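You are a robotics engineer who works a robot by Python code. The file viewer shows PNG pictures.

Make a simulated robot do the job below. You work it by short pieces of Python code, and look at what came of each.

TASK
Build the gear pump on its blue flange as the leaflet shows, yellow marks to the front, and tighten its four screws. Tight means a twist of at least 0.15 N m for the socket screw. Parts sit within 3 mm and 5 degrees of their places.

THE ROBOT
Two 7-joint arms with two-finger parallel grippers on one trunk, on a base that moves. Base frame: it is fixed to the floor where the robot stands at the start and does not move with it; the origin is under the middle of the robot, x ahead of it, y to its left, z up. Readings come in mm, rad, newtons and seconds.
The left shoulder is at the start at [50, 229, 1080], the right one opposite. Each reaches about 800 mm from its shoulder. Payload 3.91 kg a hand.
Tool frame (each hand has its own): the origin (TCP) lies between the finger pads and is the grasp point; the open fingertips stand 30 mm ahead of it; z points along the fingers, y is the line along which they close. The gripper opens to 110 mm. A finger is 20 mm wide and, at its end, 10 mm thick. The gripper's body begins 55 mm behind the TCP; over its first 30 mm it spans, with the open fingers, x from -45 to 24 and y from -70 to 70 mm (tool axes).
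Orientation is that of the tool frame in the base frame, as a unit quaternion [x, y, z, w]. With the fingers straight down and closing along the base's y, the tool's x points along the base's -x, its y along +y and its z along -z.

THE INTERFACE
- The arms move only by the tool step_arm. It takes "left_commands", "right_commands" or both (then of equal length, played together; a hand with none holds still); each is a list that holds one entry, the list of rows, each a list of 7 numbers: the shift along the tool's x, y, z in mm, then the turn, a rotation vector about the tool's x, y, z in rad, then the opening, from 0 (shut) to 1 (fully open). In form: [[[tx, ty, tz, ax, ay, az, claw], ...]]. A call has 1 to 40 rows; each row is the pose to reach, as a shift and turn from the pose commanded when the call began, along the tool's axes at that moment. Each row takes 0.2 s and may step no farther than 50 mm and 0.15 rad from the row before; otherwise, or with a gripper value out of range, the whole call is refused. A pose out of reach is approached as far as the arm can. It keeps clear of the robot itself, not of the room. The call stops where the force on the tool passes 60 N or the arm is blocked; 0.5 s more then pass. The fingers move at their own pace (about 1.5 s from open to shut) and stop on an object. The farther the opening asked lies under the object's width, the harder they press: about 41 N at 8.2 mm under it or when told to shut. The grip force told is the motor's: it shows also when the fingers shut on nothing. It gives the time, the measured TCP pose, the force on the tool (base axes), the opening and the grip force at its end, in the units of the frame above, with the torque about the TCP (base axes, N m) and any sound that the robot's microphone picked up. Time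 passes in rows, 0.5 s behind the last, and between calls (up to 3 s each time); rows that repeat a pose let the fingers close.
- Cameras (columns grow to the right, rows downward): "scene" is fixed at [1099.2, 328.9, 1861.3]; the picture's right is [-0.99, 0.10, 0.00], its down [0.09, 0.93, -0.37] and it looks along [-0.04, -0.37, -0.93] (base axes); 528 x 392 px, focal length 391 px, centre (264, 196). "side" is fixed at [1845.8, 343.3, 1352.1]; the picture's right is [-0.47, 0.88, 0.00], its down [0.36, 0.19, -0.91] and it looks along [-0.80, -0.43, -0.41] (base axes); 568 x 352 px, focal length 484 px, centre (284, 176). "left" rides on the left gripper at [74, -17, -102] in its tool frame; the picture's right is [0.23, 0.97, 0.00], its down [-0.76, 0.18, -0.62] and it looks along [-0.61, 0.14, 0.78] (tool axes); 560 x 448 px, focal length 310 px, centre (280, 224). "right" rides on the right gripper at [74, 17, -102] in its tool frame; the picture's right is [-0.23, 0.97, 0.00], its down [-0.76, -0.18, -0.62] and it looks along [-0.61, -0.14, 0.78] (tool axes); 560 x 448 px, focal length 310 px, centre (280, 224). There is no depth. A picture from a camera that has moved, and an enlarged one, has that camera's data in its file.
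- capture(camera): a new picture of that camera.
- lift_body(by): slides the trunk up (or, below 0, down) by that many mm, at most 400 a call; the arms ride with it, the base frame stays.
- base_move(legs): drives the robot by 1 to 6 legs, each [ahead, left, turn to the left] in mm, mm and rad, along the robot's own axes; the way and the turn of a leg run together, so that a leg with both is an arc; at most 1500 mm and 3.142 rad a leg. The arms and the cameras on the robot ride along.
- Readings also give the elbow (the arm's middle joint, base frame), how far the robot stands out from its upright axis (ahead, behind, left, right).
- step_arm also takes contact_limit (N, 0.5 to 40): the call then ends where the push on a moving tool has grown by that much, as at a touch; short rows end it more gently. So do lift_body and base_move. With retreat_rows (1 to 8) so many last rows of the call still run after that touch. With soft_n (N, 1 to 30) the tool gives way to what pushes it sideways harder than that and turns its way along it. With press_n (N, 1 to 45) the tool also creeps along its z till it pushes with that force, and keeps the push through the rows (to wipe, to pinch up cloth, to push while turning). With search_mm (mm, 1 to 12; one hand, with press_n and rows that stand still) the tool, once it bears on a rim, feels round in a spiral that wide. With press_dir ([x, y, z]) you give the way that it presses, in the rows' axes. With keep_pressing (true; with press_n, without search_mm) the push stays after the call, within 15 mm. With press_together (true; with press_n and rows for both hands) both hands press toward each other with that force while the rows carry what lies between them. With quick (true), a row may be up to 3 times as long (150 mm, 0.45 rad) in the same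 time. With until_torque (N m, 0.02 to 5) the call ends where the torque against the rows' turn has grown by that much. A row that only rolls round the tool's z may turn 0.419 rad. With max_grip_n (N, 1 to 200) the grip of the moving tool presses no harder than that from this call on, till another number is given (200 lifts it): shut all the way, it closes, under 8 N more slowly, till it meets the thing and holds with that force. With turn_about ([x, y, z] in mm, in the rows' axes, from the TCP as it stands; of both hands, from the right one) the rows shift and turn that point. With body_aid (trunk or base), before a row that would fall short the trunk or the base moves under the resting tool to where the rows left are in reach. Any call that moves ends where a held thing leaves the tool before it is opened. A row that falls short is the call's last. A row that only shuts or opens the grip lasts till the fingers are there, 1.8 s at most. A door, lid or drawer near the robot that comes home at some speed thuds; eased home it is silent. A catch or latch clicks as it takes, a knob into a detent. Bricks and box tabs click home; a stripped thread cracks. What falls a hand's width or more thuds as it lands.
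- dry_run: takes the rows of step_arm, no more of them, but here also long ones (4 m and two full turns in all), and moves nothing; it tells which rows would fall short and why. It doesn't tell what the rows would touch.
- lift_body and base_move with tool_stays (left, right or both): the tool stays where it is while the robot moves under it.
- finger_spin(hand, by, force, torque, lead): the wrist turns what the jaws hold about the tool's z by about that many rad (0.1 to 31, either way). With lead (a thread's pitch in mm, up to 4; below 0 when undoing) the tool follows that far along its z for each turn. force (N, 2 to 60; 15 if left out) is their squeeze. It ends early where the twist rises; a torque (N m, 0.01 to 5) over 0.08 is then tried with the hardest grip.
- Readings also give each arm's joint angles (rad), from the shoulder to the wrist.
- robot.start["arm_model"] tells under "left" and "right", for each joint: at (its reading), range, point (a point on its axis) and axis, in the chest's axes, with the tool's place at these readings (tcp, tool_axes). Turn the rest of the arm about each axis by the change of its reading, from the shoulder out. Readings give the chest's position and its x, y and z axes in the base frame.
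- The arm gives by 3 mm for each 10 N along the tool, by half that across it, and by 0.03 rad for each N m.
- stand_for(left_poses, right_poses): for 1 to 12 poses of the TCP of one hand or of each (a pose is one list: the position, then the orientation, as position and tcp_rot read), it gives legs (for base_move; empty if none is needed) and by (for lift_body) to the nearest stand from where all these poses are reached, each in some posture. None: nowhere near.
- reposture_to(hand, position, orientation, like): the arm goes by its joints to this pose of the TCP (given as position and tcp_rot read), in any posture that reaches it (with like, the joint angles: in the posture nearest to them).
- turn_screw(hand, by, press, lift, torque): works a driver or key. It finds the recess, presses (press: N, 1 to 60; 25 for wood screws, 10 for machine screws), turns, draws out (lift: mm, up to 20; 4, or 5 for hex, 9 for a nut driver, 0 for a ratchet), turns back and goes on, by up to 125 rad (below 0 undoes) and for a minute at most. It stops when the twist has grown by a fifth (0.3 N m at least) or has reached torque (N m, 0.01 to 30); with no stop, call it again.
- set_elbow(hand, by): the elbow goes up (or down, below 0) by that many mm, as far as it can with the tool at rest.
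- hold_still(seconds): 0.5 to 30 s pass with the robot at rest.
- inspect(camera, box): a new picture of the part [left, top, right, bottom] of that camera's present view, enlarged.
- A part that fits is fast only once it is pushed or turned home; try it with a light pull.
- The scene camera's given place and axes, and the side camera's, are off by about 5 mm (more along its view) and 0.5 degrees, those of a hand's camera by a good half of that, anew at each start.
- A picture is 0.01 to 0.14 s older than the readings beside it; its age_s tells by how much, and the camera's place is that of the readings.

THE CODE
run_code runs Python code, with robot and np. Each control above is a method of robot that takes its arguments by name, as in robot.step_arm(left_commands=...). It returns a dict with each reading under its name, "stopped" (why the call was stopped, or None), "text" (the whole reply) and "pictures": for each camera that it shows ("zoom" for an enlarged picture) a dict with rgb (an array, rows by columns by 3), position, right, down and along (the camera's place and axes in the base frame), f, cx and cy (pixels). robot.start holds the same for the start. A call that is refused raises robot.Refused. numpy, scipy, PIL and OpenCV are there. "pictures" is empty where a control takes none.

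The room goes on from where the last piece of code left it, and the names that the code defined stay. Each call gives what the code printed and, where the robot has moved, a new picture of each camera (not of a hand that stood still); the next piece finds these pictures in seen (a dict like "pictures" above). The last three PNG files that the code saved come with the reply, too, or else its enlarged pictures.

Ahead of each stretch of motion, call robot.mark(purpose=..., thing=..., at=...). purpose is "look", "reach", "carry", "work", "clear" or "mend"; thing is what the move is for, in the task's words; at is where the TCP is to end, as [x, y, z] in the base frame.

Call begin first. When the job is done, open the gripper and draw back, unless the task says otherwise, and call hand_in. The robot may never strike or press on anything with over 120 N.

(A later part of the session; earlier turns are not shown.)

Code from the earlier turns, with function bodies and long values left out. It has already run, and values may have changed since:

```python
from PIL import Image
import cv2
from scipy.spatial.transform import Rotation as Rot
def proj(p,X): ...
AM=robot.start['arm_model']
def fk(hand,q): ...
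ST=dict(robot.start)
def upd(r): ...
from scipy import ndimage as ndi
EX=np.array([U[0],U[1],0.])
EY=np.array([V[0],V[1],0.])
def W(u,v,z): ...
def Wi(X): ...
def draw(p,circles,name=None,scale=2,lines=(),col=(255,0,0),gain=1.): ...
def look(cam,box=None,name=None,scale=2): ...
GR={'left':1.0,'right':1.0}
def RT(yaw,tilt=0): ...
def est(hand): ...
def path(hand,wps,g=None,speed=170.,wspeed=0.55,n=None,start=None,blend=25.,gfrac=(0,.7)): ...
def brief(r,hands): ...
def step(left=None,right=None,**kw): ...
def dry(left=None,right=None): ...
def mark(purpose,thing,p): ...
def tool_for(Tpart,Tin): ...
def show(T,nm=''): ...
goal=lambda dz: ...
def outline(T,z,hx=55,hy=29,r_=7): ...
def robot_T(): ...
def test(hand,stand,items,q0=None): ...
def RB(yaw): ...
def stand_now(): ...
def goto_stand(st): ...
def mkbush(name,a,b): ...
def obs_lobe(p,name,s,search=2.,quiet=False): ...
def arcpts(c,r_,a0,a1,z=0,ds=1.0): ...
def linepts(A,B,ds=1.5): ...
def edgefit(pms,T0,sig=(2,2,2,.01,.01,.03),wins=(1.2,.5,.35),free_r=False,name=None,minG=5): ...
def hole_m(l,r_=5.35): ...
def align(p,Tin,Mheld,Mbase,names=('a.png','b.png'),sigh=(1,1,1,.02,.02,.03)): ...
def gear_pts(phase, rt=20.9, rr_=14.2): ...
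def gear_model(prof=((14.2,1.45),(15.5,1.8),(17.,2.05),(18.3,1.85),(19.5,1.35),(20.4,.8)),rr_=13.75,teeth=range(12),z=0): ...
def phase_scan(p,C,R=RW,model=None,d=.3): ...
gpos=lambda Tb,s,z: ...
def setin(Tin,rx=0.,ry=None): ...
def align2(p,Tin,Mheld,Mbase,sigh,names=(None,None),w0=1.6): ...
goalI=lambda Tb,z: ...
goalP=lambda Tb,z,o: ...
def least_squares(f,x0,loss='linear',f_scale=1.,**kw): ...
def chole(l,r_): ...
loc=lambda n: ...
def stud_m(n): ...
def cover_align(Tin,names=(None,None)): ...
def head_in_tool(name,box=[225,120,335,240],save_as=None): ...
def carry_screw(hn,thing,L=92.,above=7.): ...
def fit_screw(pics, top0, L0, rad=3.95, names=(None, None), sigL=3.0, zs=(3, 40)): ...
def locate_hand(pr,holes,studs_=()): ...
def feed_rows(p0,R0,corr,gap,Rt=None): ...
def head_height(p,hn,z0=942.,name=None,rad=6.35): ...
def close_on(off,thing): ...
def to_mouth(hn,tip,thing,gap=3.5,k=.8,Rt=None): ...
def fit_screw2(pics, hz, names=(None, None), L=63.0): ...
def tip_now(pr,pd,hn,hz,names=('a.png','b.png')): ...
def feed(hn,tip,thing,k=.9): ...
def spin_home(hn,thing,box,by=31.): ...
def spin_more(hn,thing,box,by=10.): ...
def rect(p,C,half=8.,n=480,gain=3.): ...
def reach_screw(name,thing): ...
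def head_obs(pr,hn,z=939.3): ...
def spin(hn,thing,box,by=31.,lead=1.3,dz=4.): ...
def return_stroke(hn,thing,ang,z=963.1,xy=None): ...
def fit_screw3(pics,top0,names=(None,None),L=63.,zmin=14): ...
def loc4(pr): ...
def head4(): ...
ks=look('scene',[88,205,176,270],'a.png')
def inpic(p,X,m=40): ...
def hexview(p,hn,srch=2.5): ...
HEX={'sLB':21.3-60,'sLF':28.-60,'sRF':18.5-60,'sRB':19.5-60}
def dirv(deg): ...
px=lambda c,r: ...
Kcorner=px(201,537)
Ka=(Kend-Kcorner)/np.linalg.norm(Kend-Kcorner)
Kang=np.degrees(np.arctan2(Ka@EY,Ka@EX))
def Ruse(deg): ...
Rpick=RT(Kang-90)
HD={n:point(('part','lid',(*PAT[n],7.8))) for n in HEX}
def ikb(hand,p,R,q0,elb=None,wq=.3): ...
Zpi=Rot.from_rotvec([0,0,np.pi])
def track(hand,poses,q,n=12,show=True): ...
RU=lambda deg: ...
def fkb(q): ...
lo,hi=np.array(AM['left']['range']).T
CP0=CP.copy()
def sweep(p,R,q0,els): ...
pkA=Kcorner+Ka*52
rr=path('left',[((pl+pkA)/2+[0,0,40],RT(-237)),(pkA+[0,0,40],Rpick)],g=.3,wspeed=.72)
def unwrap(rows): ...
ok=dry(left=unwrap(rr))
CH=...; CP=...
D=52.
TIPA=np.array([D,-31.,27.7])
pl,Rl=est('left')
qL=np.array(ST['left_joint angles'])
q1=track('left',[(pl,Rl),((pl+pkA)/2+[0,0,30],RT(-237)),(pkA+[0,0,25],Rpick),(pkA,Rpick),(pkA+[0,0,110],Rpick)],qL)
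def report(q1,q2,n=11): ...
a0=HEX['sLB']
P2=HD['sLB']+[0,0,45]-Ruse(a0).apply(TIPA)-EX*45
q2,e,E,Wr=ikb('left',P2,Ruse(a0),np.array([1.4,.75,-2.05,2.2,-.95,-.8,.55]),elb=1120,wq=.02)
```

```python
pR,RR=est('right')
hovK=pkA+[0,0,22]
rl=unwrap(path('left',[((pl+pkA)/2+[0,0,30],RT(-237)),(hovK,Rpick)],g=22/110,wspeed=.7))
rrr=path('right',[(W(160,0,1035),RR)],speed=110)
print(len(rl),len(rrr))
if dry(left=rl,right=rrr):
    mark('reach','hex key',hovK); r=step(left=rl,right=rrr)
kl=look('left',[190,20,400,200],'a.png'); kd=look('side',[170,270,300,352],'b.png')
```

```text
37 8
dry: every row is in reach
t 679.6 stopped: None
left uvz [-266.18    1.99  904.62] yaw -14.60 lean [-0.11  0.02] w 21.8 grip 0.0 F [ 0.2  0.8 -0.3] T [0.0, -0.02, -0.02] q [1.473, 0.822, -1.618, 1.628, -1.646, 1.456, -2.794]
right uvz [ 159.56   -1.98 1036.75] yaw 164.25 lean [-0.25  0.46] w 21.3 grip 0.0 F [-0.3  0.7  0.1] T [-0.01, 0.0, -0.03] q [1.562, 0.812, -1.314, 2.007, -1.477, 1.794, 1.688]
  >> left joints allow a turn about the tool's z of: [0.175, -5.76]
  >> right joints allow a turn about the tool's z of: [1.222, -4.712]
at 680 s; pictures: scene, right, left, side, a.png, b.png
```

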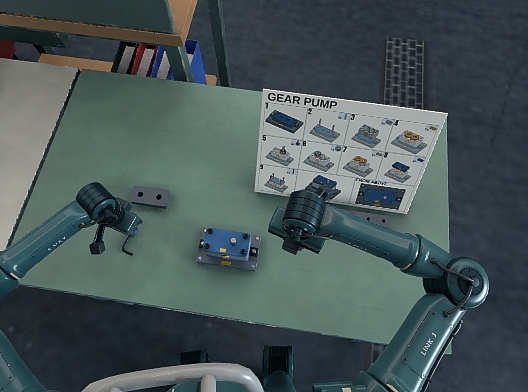

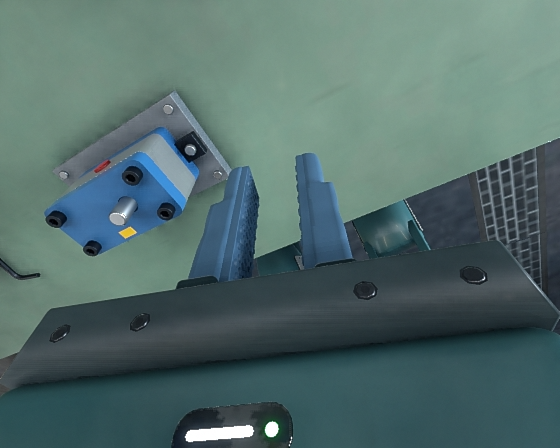

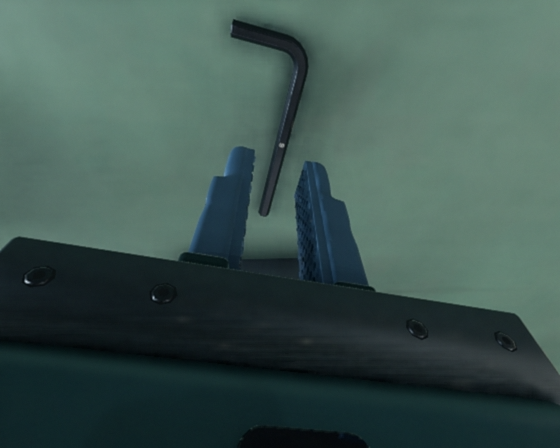

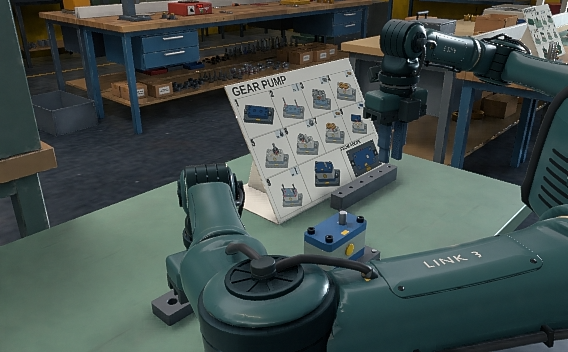

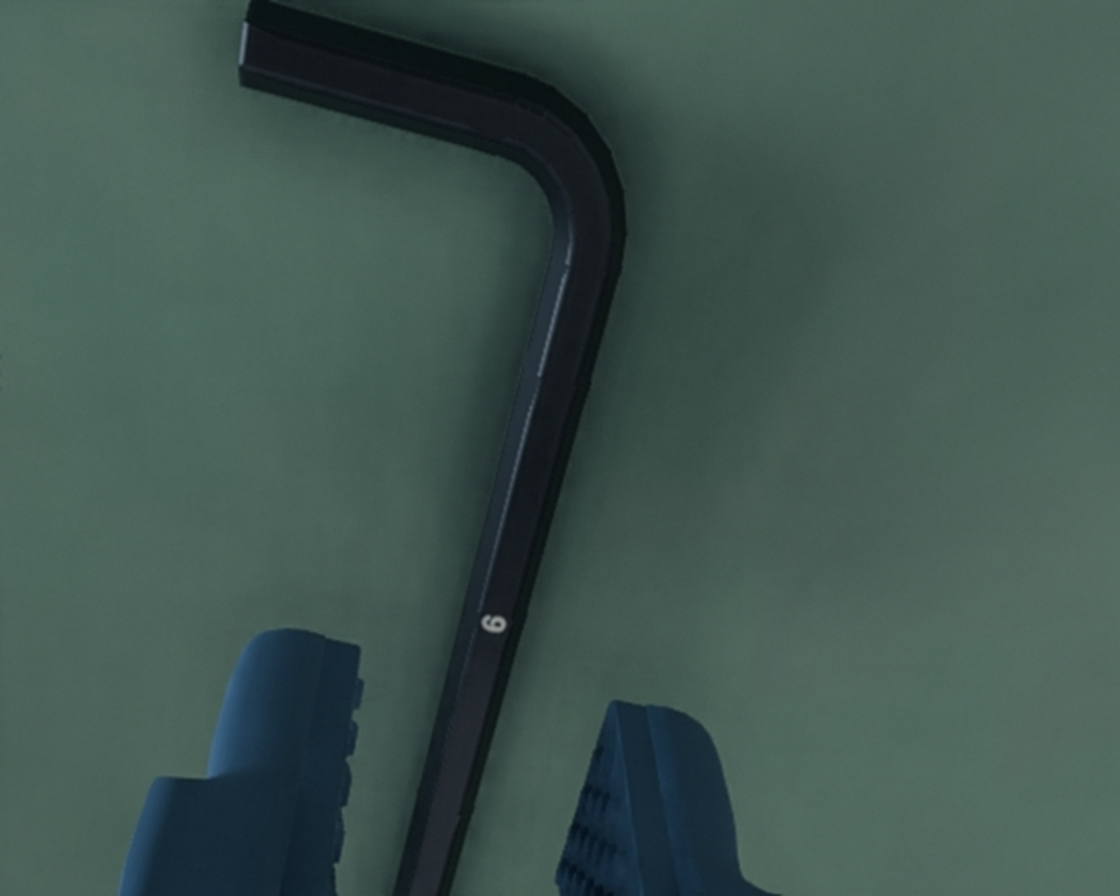

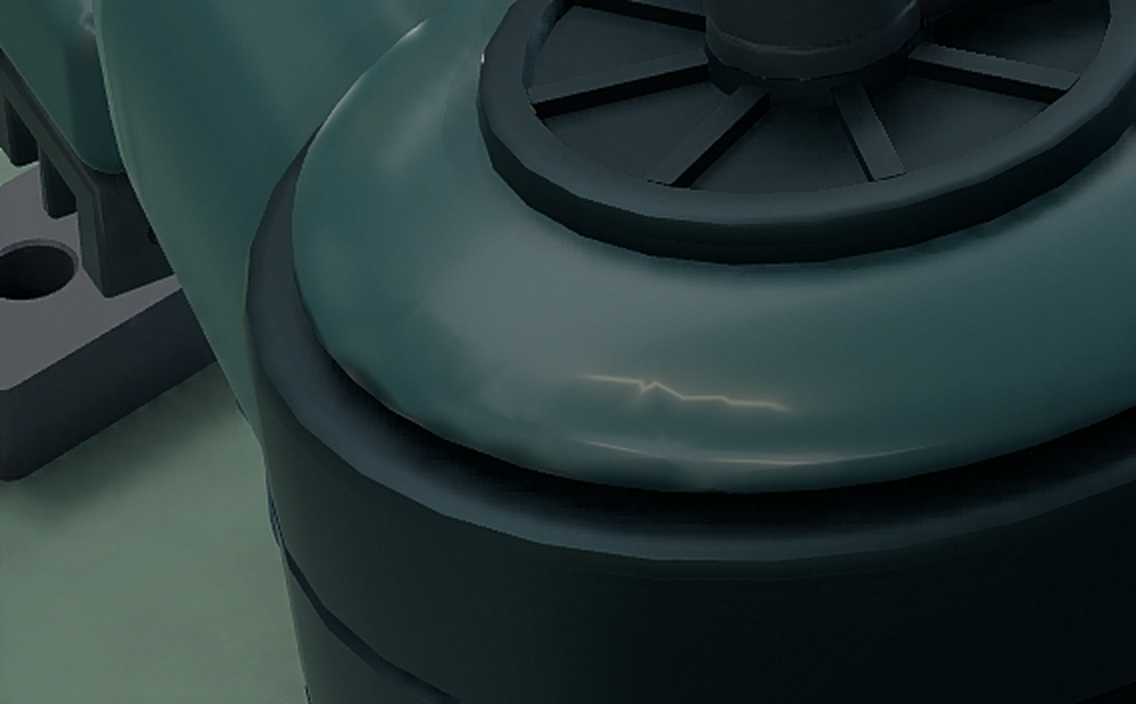

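```python
RK=3.44
def key_edges(pic,o,R,Ls,Ll,long_rng=(12,90),short_rng=(12,None),ends=(True,True)):
    # key frame: x along the long leg, y along the short leg; returns silhouette points, outward dirs, tangents (world)
    c=R.inv().apply(pic['position']-o); P=[];N=[];T=[]
    for ax,inp,L,rng,end in((np.array([1.,0,0]),np.array([0,1.,0]),Ll,long_rng,ends[0]),(np.array([0,1.,0]),np.array([1.,0,0]),Ls,short_rng,ends[1])):
        V=np.array([RK*(np.cos(a)*inp+np.sin(a)*np.array([0,0,1.])) for a in np.radians(np.arange(6)*60)])
        cp=c-ax*(c@ax); s=np.cross(ax,cp); s/=np.linalg.norm(s); ang=(V@s)/np.linalg.norm(cp-V,axis=1); i1,i0=ang.argmax(),ang.argmin()
        if rng is not None:
            for i,sg in((i1,1),(i0,-1)):
                for t in np.arange(rng[0],min(rng[1] or 1e3,L-1),1.): P.append(ax*t+V[i]);N.append(sg*s);T.append(ax)
        if end:
            facing=c@ax>L
            for j in range(6):
                a,b=V[j],V[(j+1)%6]; n=(a+b)/np.linalg.norm(a+b); vis=n@(cp-(a+b)/2)>0
                if vis!=facing:
                    for t in np.linspace(.2,.8,4): P.append(ax*L+(a+(b-a)*t)*.95);N.append(ax*1.+(n if not facing else -n)*0);T.append((b-a)/np.linalg.norm(b-a))
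    return o+R.apply(np.array(P)),R.apply(np.array(N)),R.apply(np.array(T))
def fit_key(views,o0,R0,Ls=31.,Ll=92.7,sg=(2,2,2,.03,.03,.03,.01,.01),wins=(2.,1.,.6),names=(),pol=1,thr=.1):
    """views: list of (pic,kwargs). x: shift in key axes, turn in key axes, dLs, dLl"""
    sg=np.array(sg,float); x=np.zeros(8)
    pose=lambda x:(o0+R0.apply(x[:3]),R0*Rot.from_rotvec(x[3:6]),Ls+x[6],Ll+x[7])
    for w in wins:
        ob=[]
        for pic,kw in views:
            P,N,T=key_edges(pic,*pose(x),**kw); o,R,_,_=pose(x); loc=R.inv().apply(P-o)
            dS=(np.abs(loc[:,1]-(Ls+x[6]))<1e-6)*1.; dL=(np.abs(loc[:,0]-(Ll+x[7]))<1e-6)*1.; loc=loc-np.c_[dL*x[7],dS*x[6],0*dS]
            u0=proj(pic,P); tg=proj(pic,P+.1*T)-u0; tg/=np.linalg.norm(tg,axis=1)[:,None]; nn=np.c_[tg[:,1],-tg[:,0]]
            nn*=np.sign(((proj(pic,P+.1*N)-u0)*nn).sum(1))[:,None]; mm=np.linalg.norm(P.mean(0)-pic['position'])/pic['f']
            s=np.linspace(-w,w,61)/mm; im=np.log(np.array(pic['rgb']).astype(float).sum(-1)+20)
            S=lambda o_:ndi.map_coordinates(im,[u0[:,1,None]+(s+o_)*nn[:,1,None]-.5,u0[:,0,None]+(s+o_)*nn[:,0,None]-.5],order=1,mode='nearest')
            g=S(1.)-S(-1.); j=g.argmax(1); H,Wd=im.shape
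            ok=(g.max(1)>thr)&(j>0)&(j<60)&(u0[:,0]>2)&(u0[:,0]<Wd-2)&(u0[:,1]>2)&(u0[:,1]<H-2); ob.append((pic,ok,u0+s[j][:,None]*nn,nn,mm,loc,dS,dL))
        def f(x):
            o,R,_,_=pose(x)
            return np.concatenate([((proj(pic,o+R.apply(loc+np.c_[dL*x[7],dS*x[6],0*dS]))-u)*nn).sum(1)[ok]*mm/.25 for pic,ok,u,nn,mm,loc,dS,dL in ob]+[x/sg])
        x=least_squares(f,x,loss='cauchy',f_scale=1.,x_scale=sg).x
    for (pic,kw),nm in zip(views,names):
        if nm:
            im=draw(pic,[],gain=1.6)
            for u in proj(pic,key_edges(pic,*pose(x),**kw)[0])*2-.5: cv2.circle(im,(int(u[0]*16),int(u[1]*16)),20,(255,0,0),-1,cv2.LINE_AA,4)
            Image.fromarray(im).save(nm)
    print('key fit: shift',x[:3].round(2),'turn deg',np.degrees(x[3:6]).round(2),'Ls %.2f Ll %.2f'%pose(x)[2:],'n',[int(o[1].sum()) for o in ob],'med %.2f'%(np.median(np.abs(f(x)))*.25))
    return pose(x)
Kb=dirv(Kang-90); RK0=Rot.from_matrix(np.c_[Ka,Kb,np.cross(Ka,Kb)])
kl=look('left',[160,5,430,225])
oS,RS,Ls,Ll=fit_key([(ks,{})],Kcorner,RK0,sg=(2,2,.01,.001,.001,.03,1,1),names=['b.png'])
KEY0=(oS,RS); print(Wi(oS))
oK,RKp,Ls,Ll=fit_key([(kl,{})],oS,RS,Ls,Ll,sg=(2,2,.7,.003,.003,.03,1,.3),names=['a.png'])
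p,R=est('left'); print('corner in tool',R.inv().apply(oK-p),'axes in tool',(R.inv()*RKp).as_matrix().round(4),Wi(oK))
```

```text
key fit: shift [ 1.23 -0.82 -0.  ] turn deg [ 0.02 -0.    0.75] Ls 32.30 Ll 91.63 n [217] med 0.14
[-280.228  -46.156  853.5  ]
key fit: shift [-0.14 -0.53  1.84] turn deg [-0.01 -0.   -0.07] Ls 32.38 Ll 91.96 n [201] med 0.12
corner in tool [50.352  2.003 53.024] axes in tool [[-1.     0.008 -0.001]
 [-0.008 -1.    -0.002]
 [-0.001 -0.002  1.   ]] [-280.775  -46.157  851.664]
at 680 s; pictures: b.png, a.png
```

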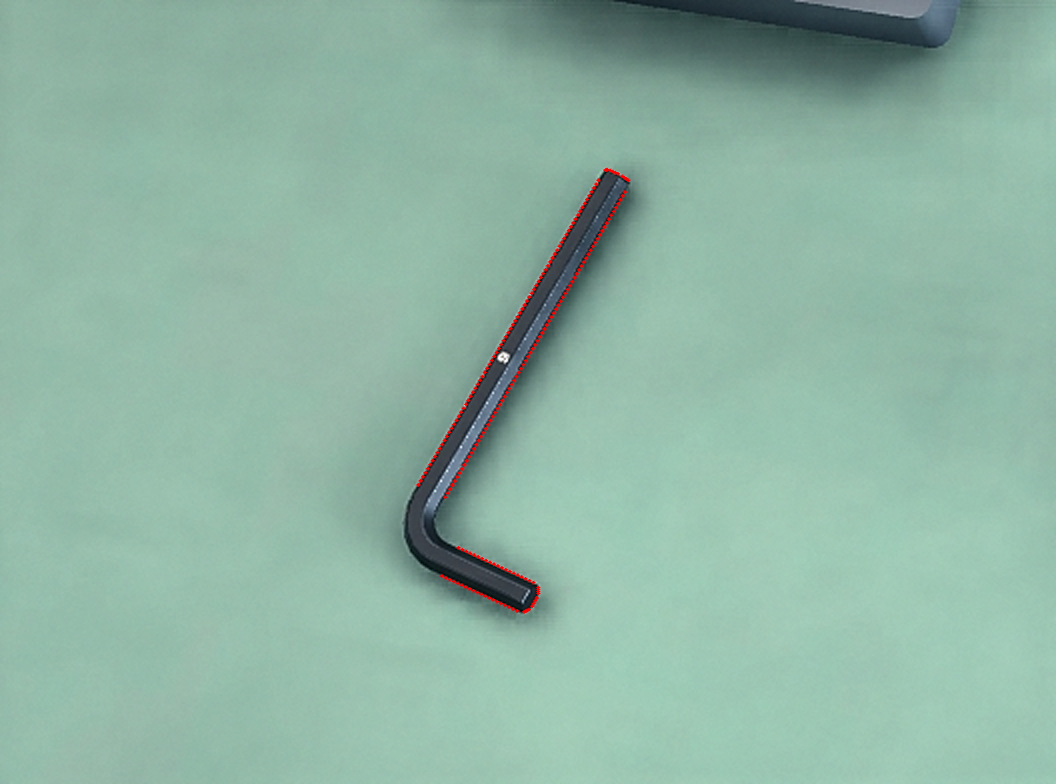

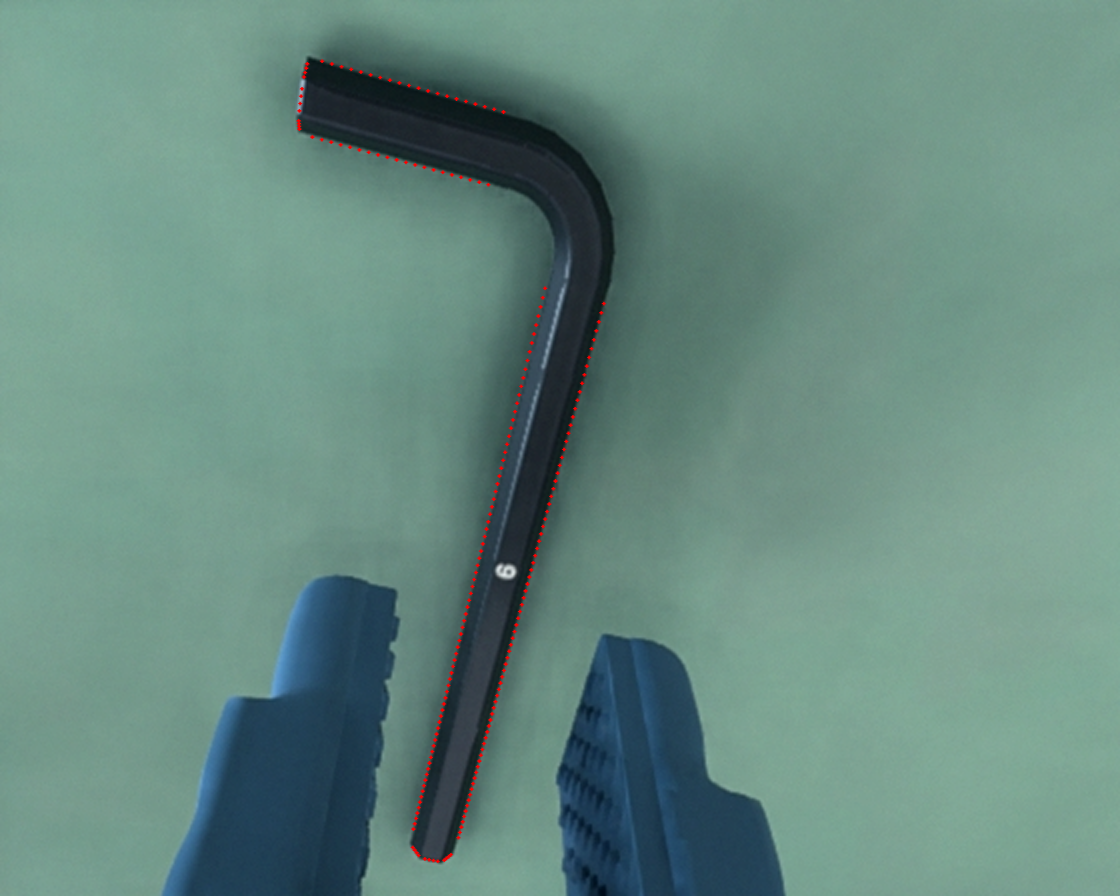

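```python
g=GR['left']; zs=[5,10,15,19,21.5,23,24.2,25.4,26.6,27.8]
rows=[[0,1.4*min(1,(i+1)/3),z,0,0,0.005*min(1,(i+1)/3),g] for i,z in enumerate(zs)]
mark('reach','hex key',p+R.apply([0,1.4,25])); r=step(left=rows,contact_limit=3)
kl=look('left',[150,0,430,235])
oK2,RK2,_,_=fit_key([(kl,dict(long_rng=(12,88)))],oK,RKp,Ls,Ll,sg=(2,2,2,.005,.005,.03,.1,.1),wins=(3,1.5,.6),names=['a.png'])
p,R=est('left'); print('corner in tool',R.inv().apply(oK2-p),'axes in tool',(R.inv()*RK2).as_matrix().round(4),Wi(oK2))
```

```text
t 682.2 stopped: stopped in row 10 (left hand): the force on the tool changed by as much as was asked; the commanded pose now lies on the row's line, as far along as the tool got
left uvz [-268.88    2.18  880.52] yaw -14.47 lean [-0.08  0.14] w 21.8 grip 0.0 F [-0.2  0.6 -1.1] T [0.0, 0.0, 0.0] q [1.428, 0.817, -1.632, 1.607, -1.677, 1.408, -2.8]
  >> left joints allow a turn about the tool's z of: [0.175, -5.76]
  >> stopped in row 10 (left hand): the force on the tool changed by as much as was asked; the commanded pose now lies on the row's line, as far along as the tool got
key fit: shift [ 0.21 -0.76  1.11] turn deg [-0.04 -0.3  -0.21] Ls 32.55 Ll 91.96 n [176] med 0.11
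corner in tool [49.728  0.313 29.875] axes in tool [[-1.     0.007  0.007]
 [-0.007 -1.    -0.002]
 [ 0.007 -0.002  1.   ]] [-281.458  -45.755  850.554]
at 682 s; pictures: scene, left, side, a.png
```

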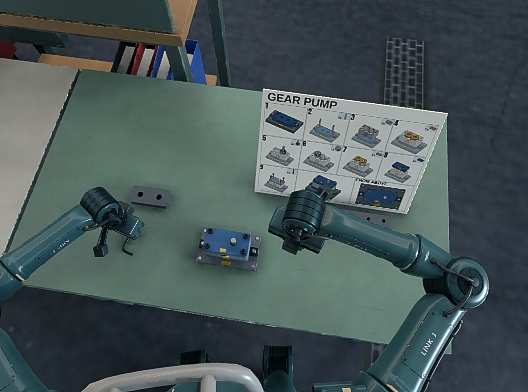

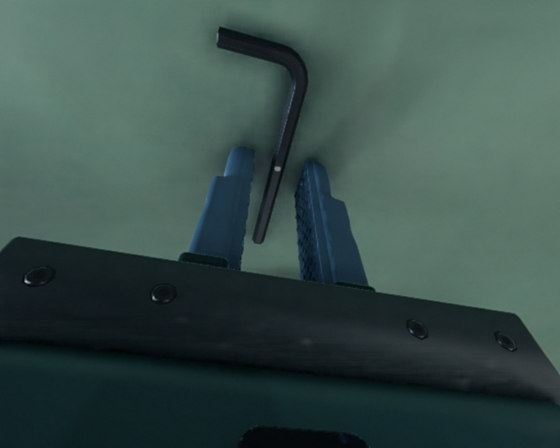

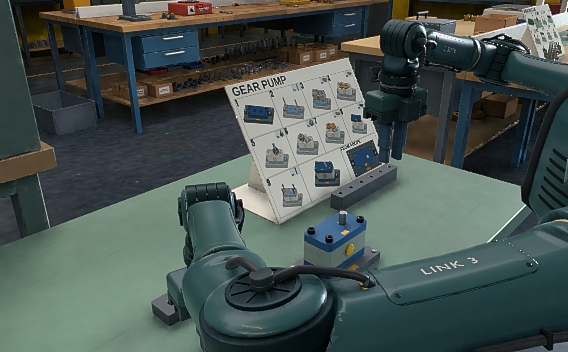

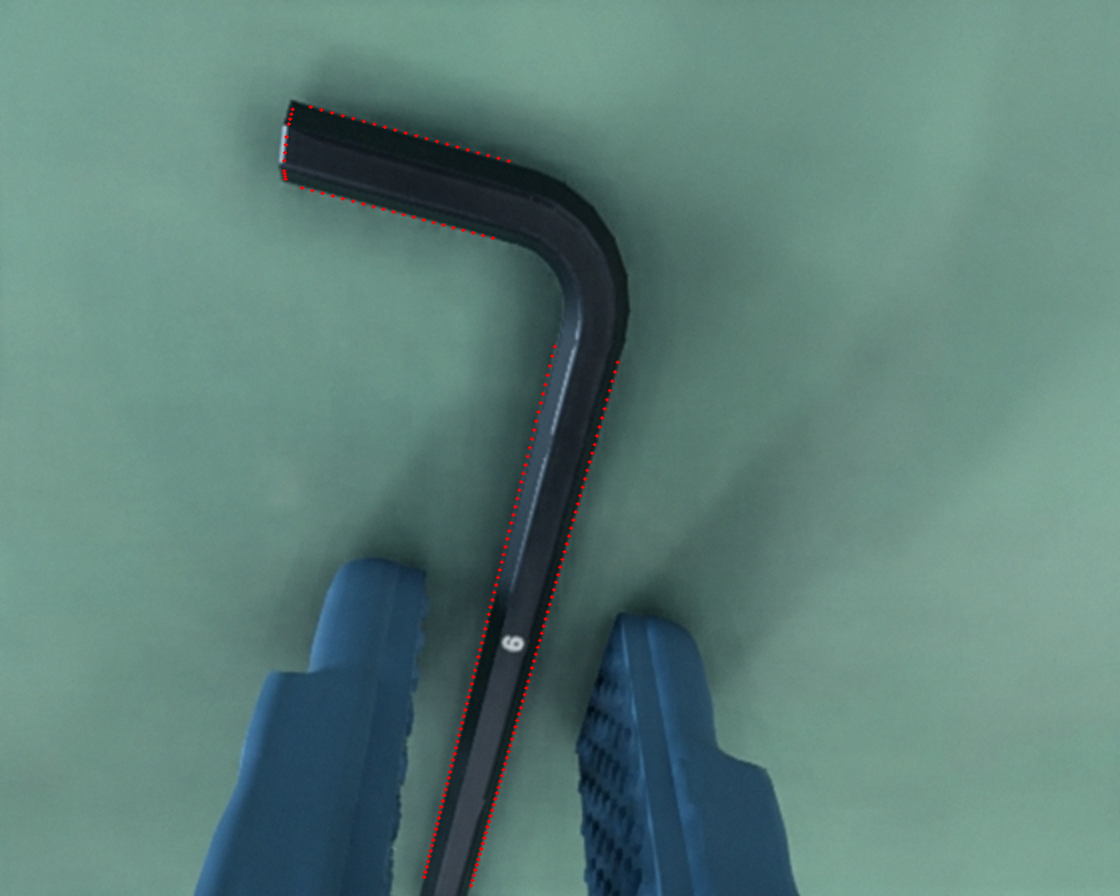

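```python
mark('reach','hex key',p); r=step(left=[[0,0,.4,0,0,0,0.]],max_grip_n=200)
kl=look('left',[150,0,430,235],'a.png')
```

```text
t 682.9 stopped: None
left uvz [-268.59    2.04  880.6 ] yaw -14.53 lean [-0.07  0.14] w 5.9 grip 41.2 F [ 0.3 -0.5  0.5] T [-0.01, -0.01, 0.02] q [1.428, 0.817, -1.632, 1.609, -1.677, 1.408, -2.8]
  >> left joints allow a turn about the tool's z of: [0.175, -5.76]
at 683 s; pictures: scene, left, side, a.png
```

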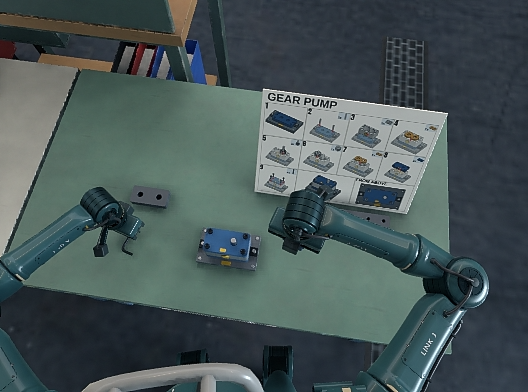

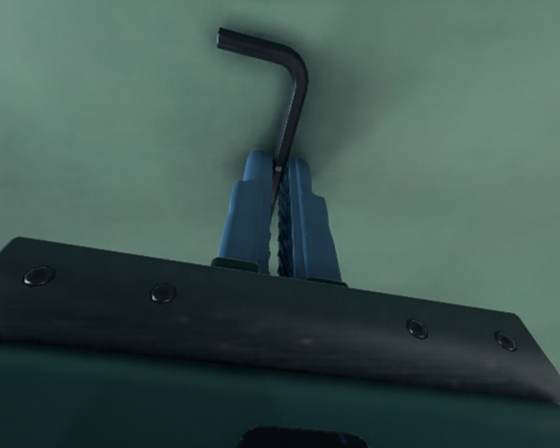

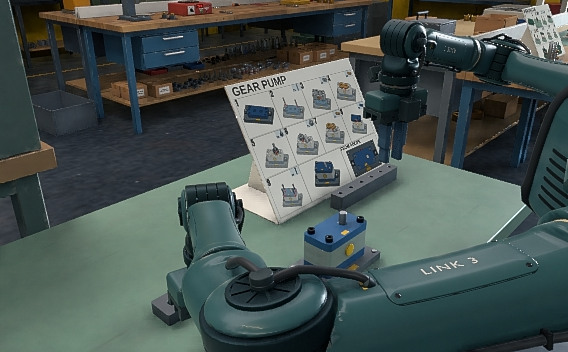

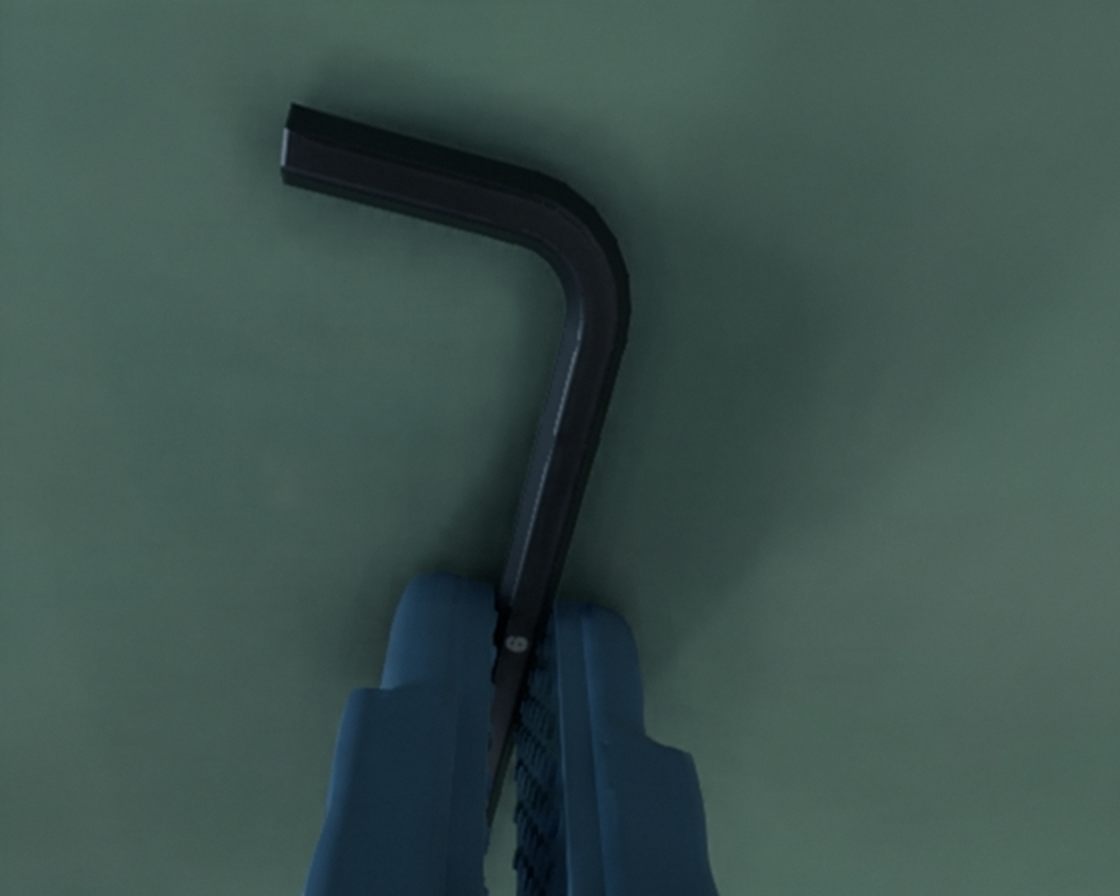

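```python
PICKP,PICKR=est('left'); kl_pick=kl; qpick=np.array(ST['left_joint angles'])
up=PICKP+[0,0,150]
rr=path('left',[(up,PICKR)],speed=140); mark('carry','hex key',up); r=step(left=rr)
kl=look('left',[150,0,430,235],'a.png')
q1=np.array(ST['left_joint angles']); CH=Rot.from_matrix(np.array(ST['chest axes']).T); CP=np.array(ST['chest position']); print(CP)
TIPA=np.array([50.,-32.,27.3])
P2=HD['sLB']+[0,0,95]-Ruse(a0).apply(TIPA)-EX*30
q2,e,E,Wr=ikb('left',P2,Ruse(a0),np.array([1.4,.75,-2.05,2.2,-.95,-.8,.55]),elb=1150,wq=.02); print(Wi(P2),q2.round(2),e,E,Wr)
report(q1,q2)
```

```text
t 684.9 stopped: None
left uvz [-267.91    1.19 1030.9 ] yaw -14.56 lean [-0.06  0.08] w 5.9 grip 41.4 F [ 0.9 -0.1 -0.4] T [0.0, 0.02, 0.0] q [1.665, 0.824, -1.492, 1.627, -1.499, 1.712, -2.794]
  >> left joints allow a turn about the tool's z of: [0.175, -5.76]
[1204.4  512.6 1153.7]
[ -53.407  -35.415 1066.304] [ 1.59  0.95 -1.97  2.39 -0.65 -0.64  0.46] 2.9776009736595123e-06 [-440.668 -290.113 1150.   ] [-172.243 -183.665 1066.284]
0.00 tcp [-268.    1. 1031.] tip [-249.  -56. 1003.] end [-257.   41. 1003.] cam [-270.  -75. 1133.] body low [-206.  -40. 1086.] elbow [-419. -256. 1176.]
0.10 tcp [-220.    6. 1015.] tip [-183.  -41.  990.] end [-216.   50.  991.] cam [-220.  -76. 1112.] body low [-298.  -23. 1054.] elbow [-422. -259. 1174.]
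0.20 tcp [-173.    6. 1007.] tip [-119.  -29.  992.] end [-175.   49.  983.] cam [-172.  -76. 1104.] body low [-247.  -44. 1029.] elbow [-424. -262. 1171.]
0.30 tcp [-128.    0. 1006.] tip [ -66.  -19. 1009.] end [-136.   39.  977.] cam [-131.  -73. 1110.] body low [-227.  -11. 1006.] elbow [-426. -265. 1168.]
0.40 tcp [ -89.   -8. 1012.] tip [ -28.   -8. 1033.] end [-98.  24. 975.] cam [-104.  -66. 1125.] body low [-179.  -46.  991.] elbow [-428. -268. 1165.]
0.50 tcp [ -59.  -17. 1023.] tip [  -8.    4. 1058.] end [-63.   5. 979.] cam [ -94.  -56. 1139.] body low [-128.  -81.  990.] elbow [-430. -272. 1163.]
0.60 tcp [ -38.  -24. 1037.] tip [  -5.   16. 1076.] end [-31. -14. 989.] cam [ -99.  -44. 1146.] body low [ -80. -109. 1008.] elbow [-433. -275. 1160.]
0.70 tcp [ -27.  -29. 1051.] tip [ -15.   27. 1083.] end [  -7.  -30. 1005.] cam [-117.  -35. 1141.] body low [-114.  -10. 1004.] elbow [-435. -279. 1157.]
0.80 tcp [ -27.  -31. 1061.] tip [ -34.   32. 1076.] end [   7.  -40. 1026.] cam [-140.  -34. 1120.] body low [-94. -46. 989.] elbow [-437. -282. 1155.]
0.90 tcp [ -36.  -33. 1067.] tip [ -55.   29. 1058.] end [   9.  -43. 1048.] cam [-161.  -45. 1087.] body low [-72. -80. 987.] elbow [-439. -286. 1152.]
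1.00 tcp [ -53.  -35. 1066.] tip [ -75.   17. 1034.] end [  -4.  -39. 1066.] cam [-175.  -69. 1049.] body low [-125.  -87.  996.] elbow [-441. -290. 1150.]
at 685 s; pictures: scene, left, side, a.png
```

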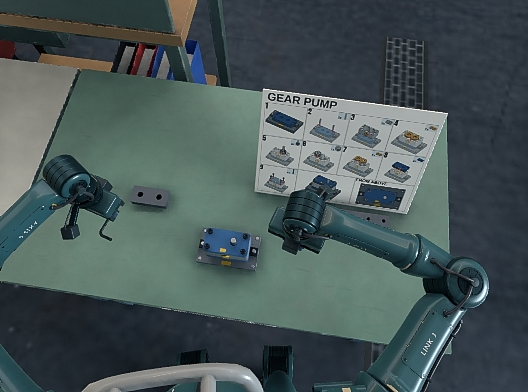

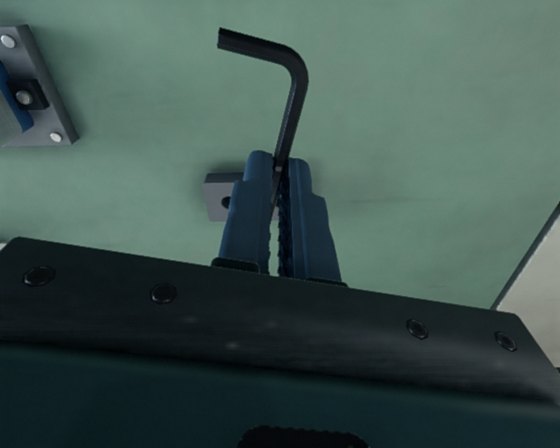

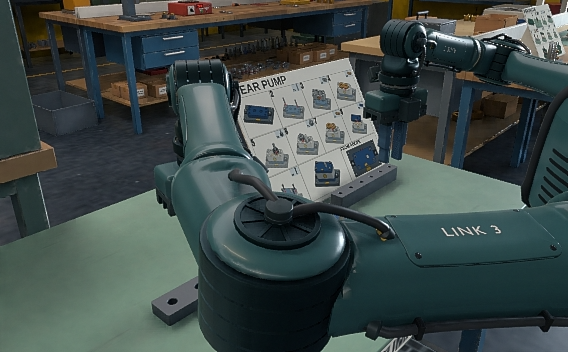

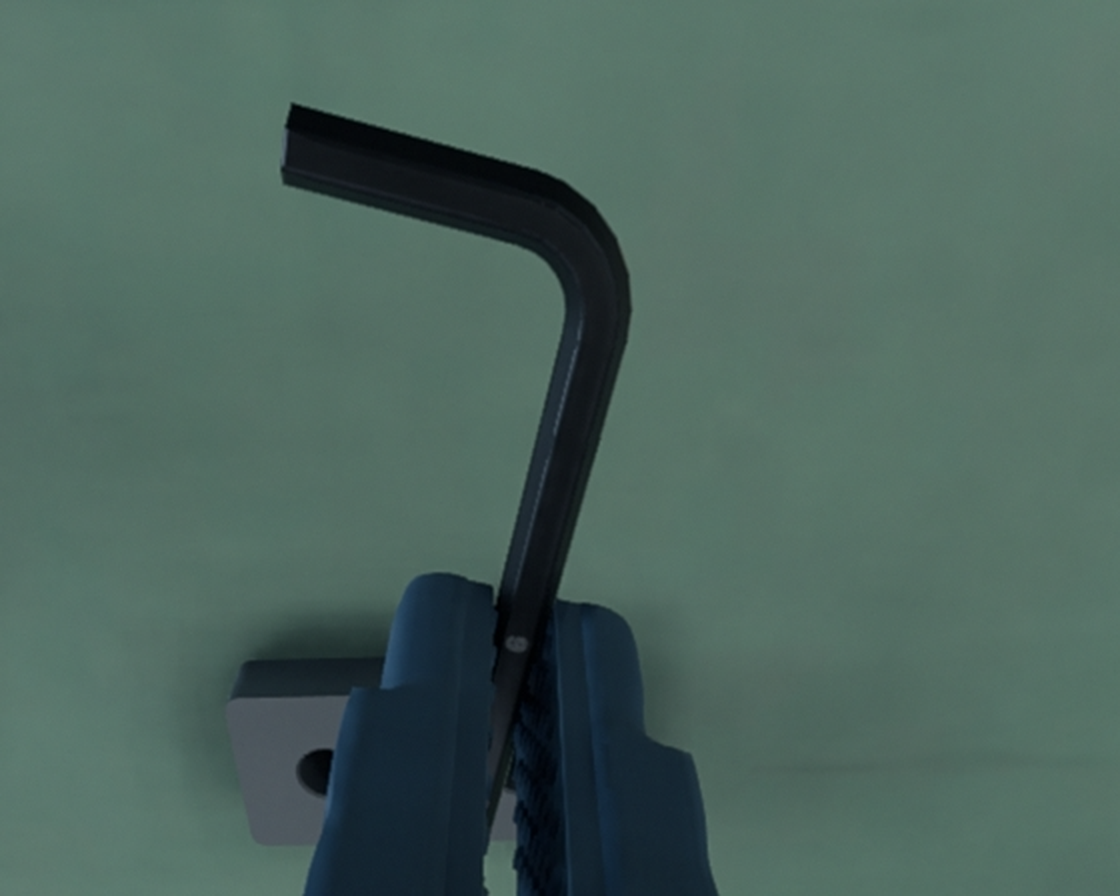

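```python
mark('carry','hex key',P2)
r=upd(robot.reposture_to(hand='left',position=[float(x) for x in P2],orientation=[float(x) for x in Ruse(a0).as_quat()],like=[float(x) for x in q2]))
def briefH(hand='left'):
    p,R=est(hand); a=R.apply([-1,0,0]); y=R.apply([0,1,0]); ang=np.degrees(np.arctan2(a@EY,a@EX))
    print('tcp',Wi(p).round(2),'lever %.2f'%ang,'y leans (along a, along z) deg',np.degrees([y@dirv(ang),y@dirv(ang+90)]).round(2),'elbow',Wi(np.array(ST[hand+'_elbow'])).round(0))
brief(r,['left']); briefH()
kl=look('left',[150,0,430,235],'a.png')
```

```text
t 690.9 stopped: None
left uvz [ -53.91  -35.14 1065.64] yaw -128.60 lean [35.74 44.78] w 5.9 grip 41.1 F [-0.2  1.1 -0.1] T [-0.01, -0.01, 0.0] q [1.597, 0.956, -1.972, 2.391, -0.651, -0.637, 0.459]
tcp [ -53.91  -35.14 1065.64] lever -38.60 y leans (along a, along z) deg [-0.04  0.06] elbow [-439. -289. 1152.]
at 691 s; pictures: scene, left, side, a.png
```

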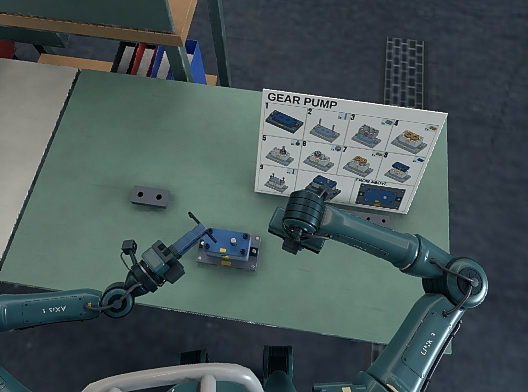

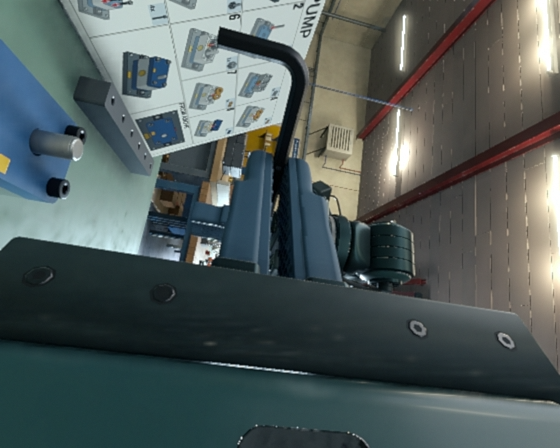

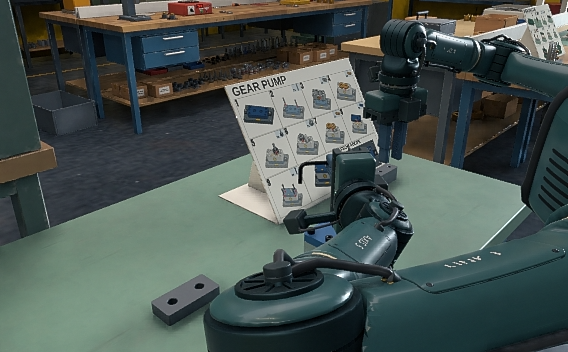

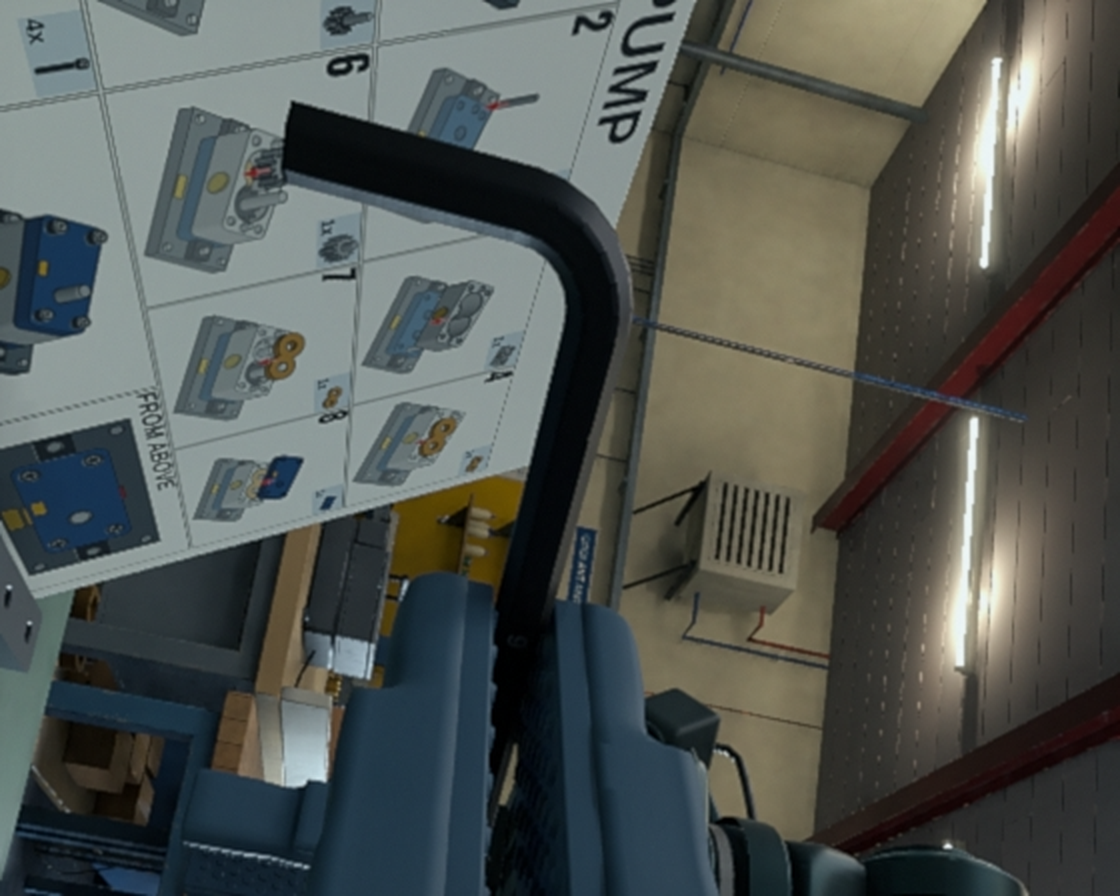

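```python
TIPA=np.array([50.2,-31.8,27.2])
p,R=est('left'); tgt=HD['sLB']+[0,0,6.5]-Ruse(HEX['sLB']).apply(TIPA)
mid=tgt+[0,0,25]
rr=path('left',[(mid,Ruse(HEX['sLB'])),(tgt,Ruse(HEX['sLB']))],speed=90,blend=12)
if dry(left=rr):
    mark('carry','hex key',tgt); r=step(left=rr); briefH()
kl=look('left',[160,0,320,128],'a.png'); kr=look('right',[5,185,115,273],'b.png'); ks=look('scene',[180,205,268,271],'c.png')
```

```text
dry: every row is in reach
t 692.8 stopped: None
left uvz [-24.02 -34.88 978.15] yaw -128.74 lean [35.85 44.69] w 5.9 grip 41.3 F [ 0.1 -0.2 -0.3] T [0.01, -0.01, 0.02] q [1.323, 0.796, -2.004, 2.236, -0.927, -0.759, 0.515]
  >> left joints allow a turn about the tool's z of: [3.84, -5.236]
tcp [-24.02 -34.88 978.15] lever -38.74 y leans (along a, along z) deg [-0.07  0.07] elbow [-412. -254. 1090.]
at 693 s; pictures: scene, left, side, a.png, b.png, c.png
```

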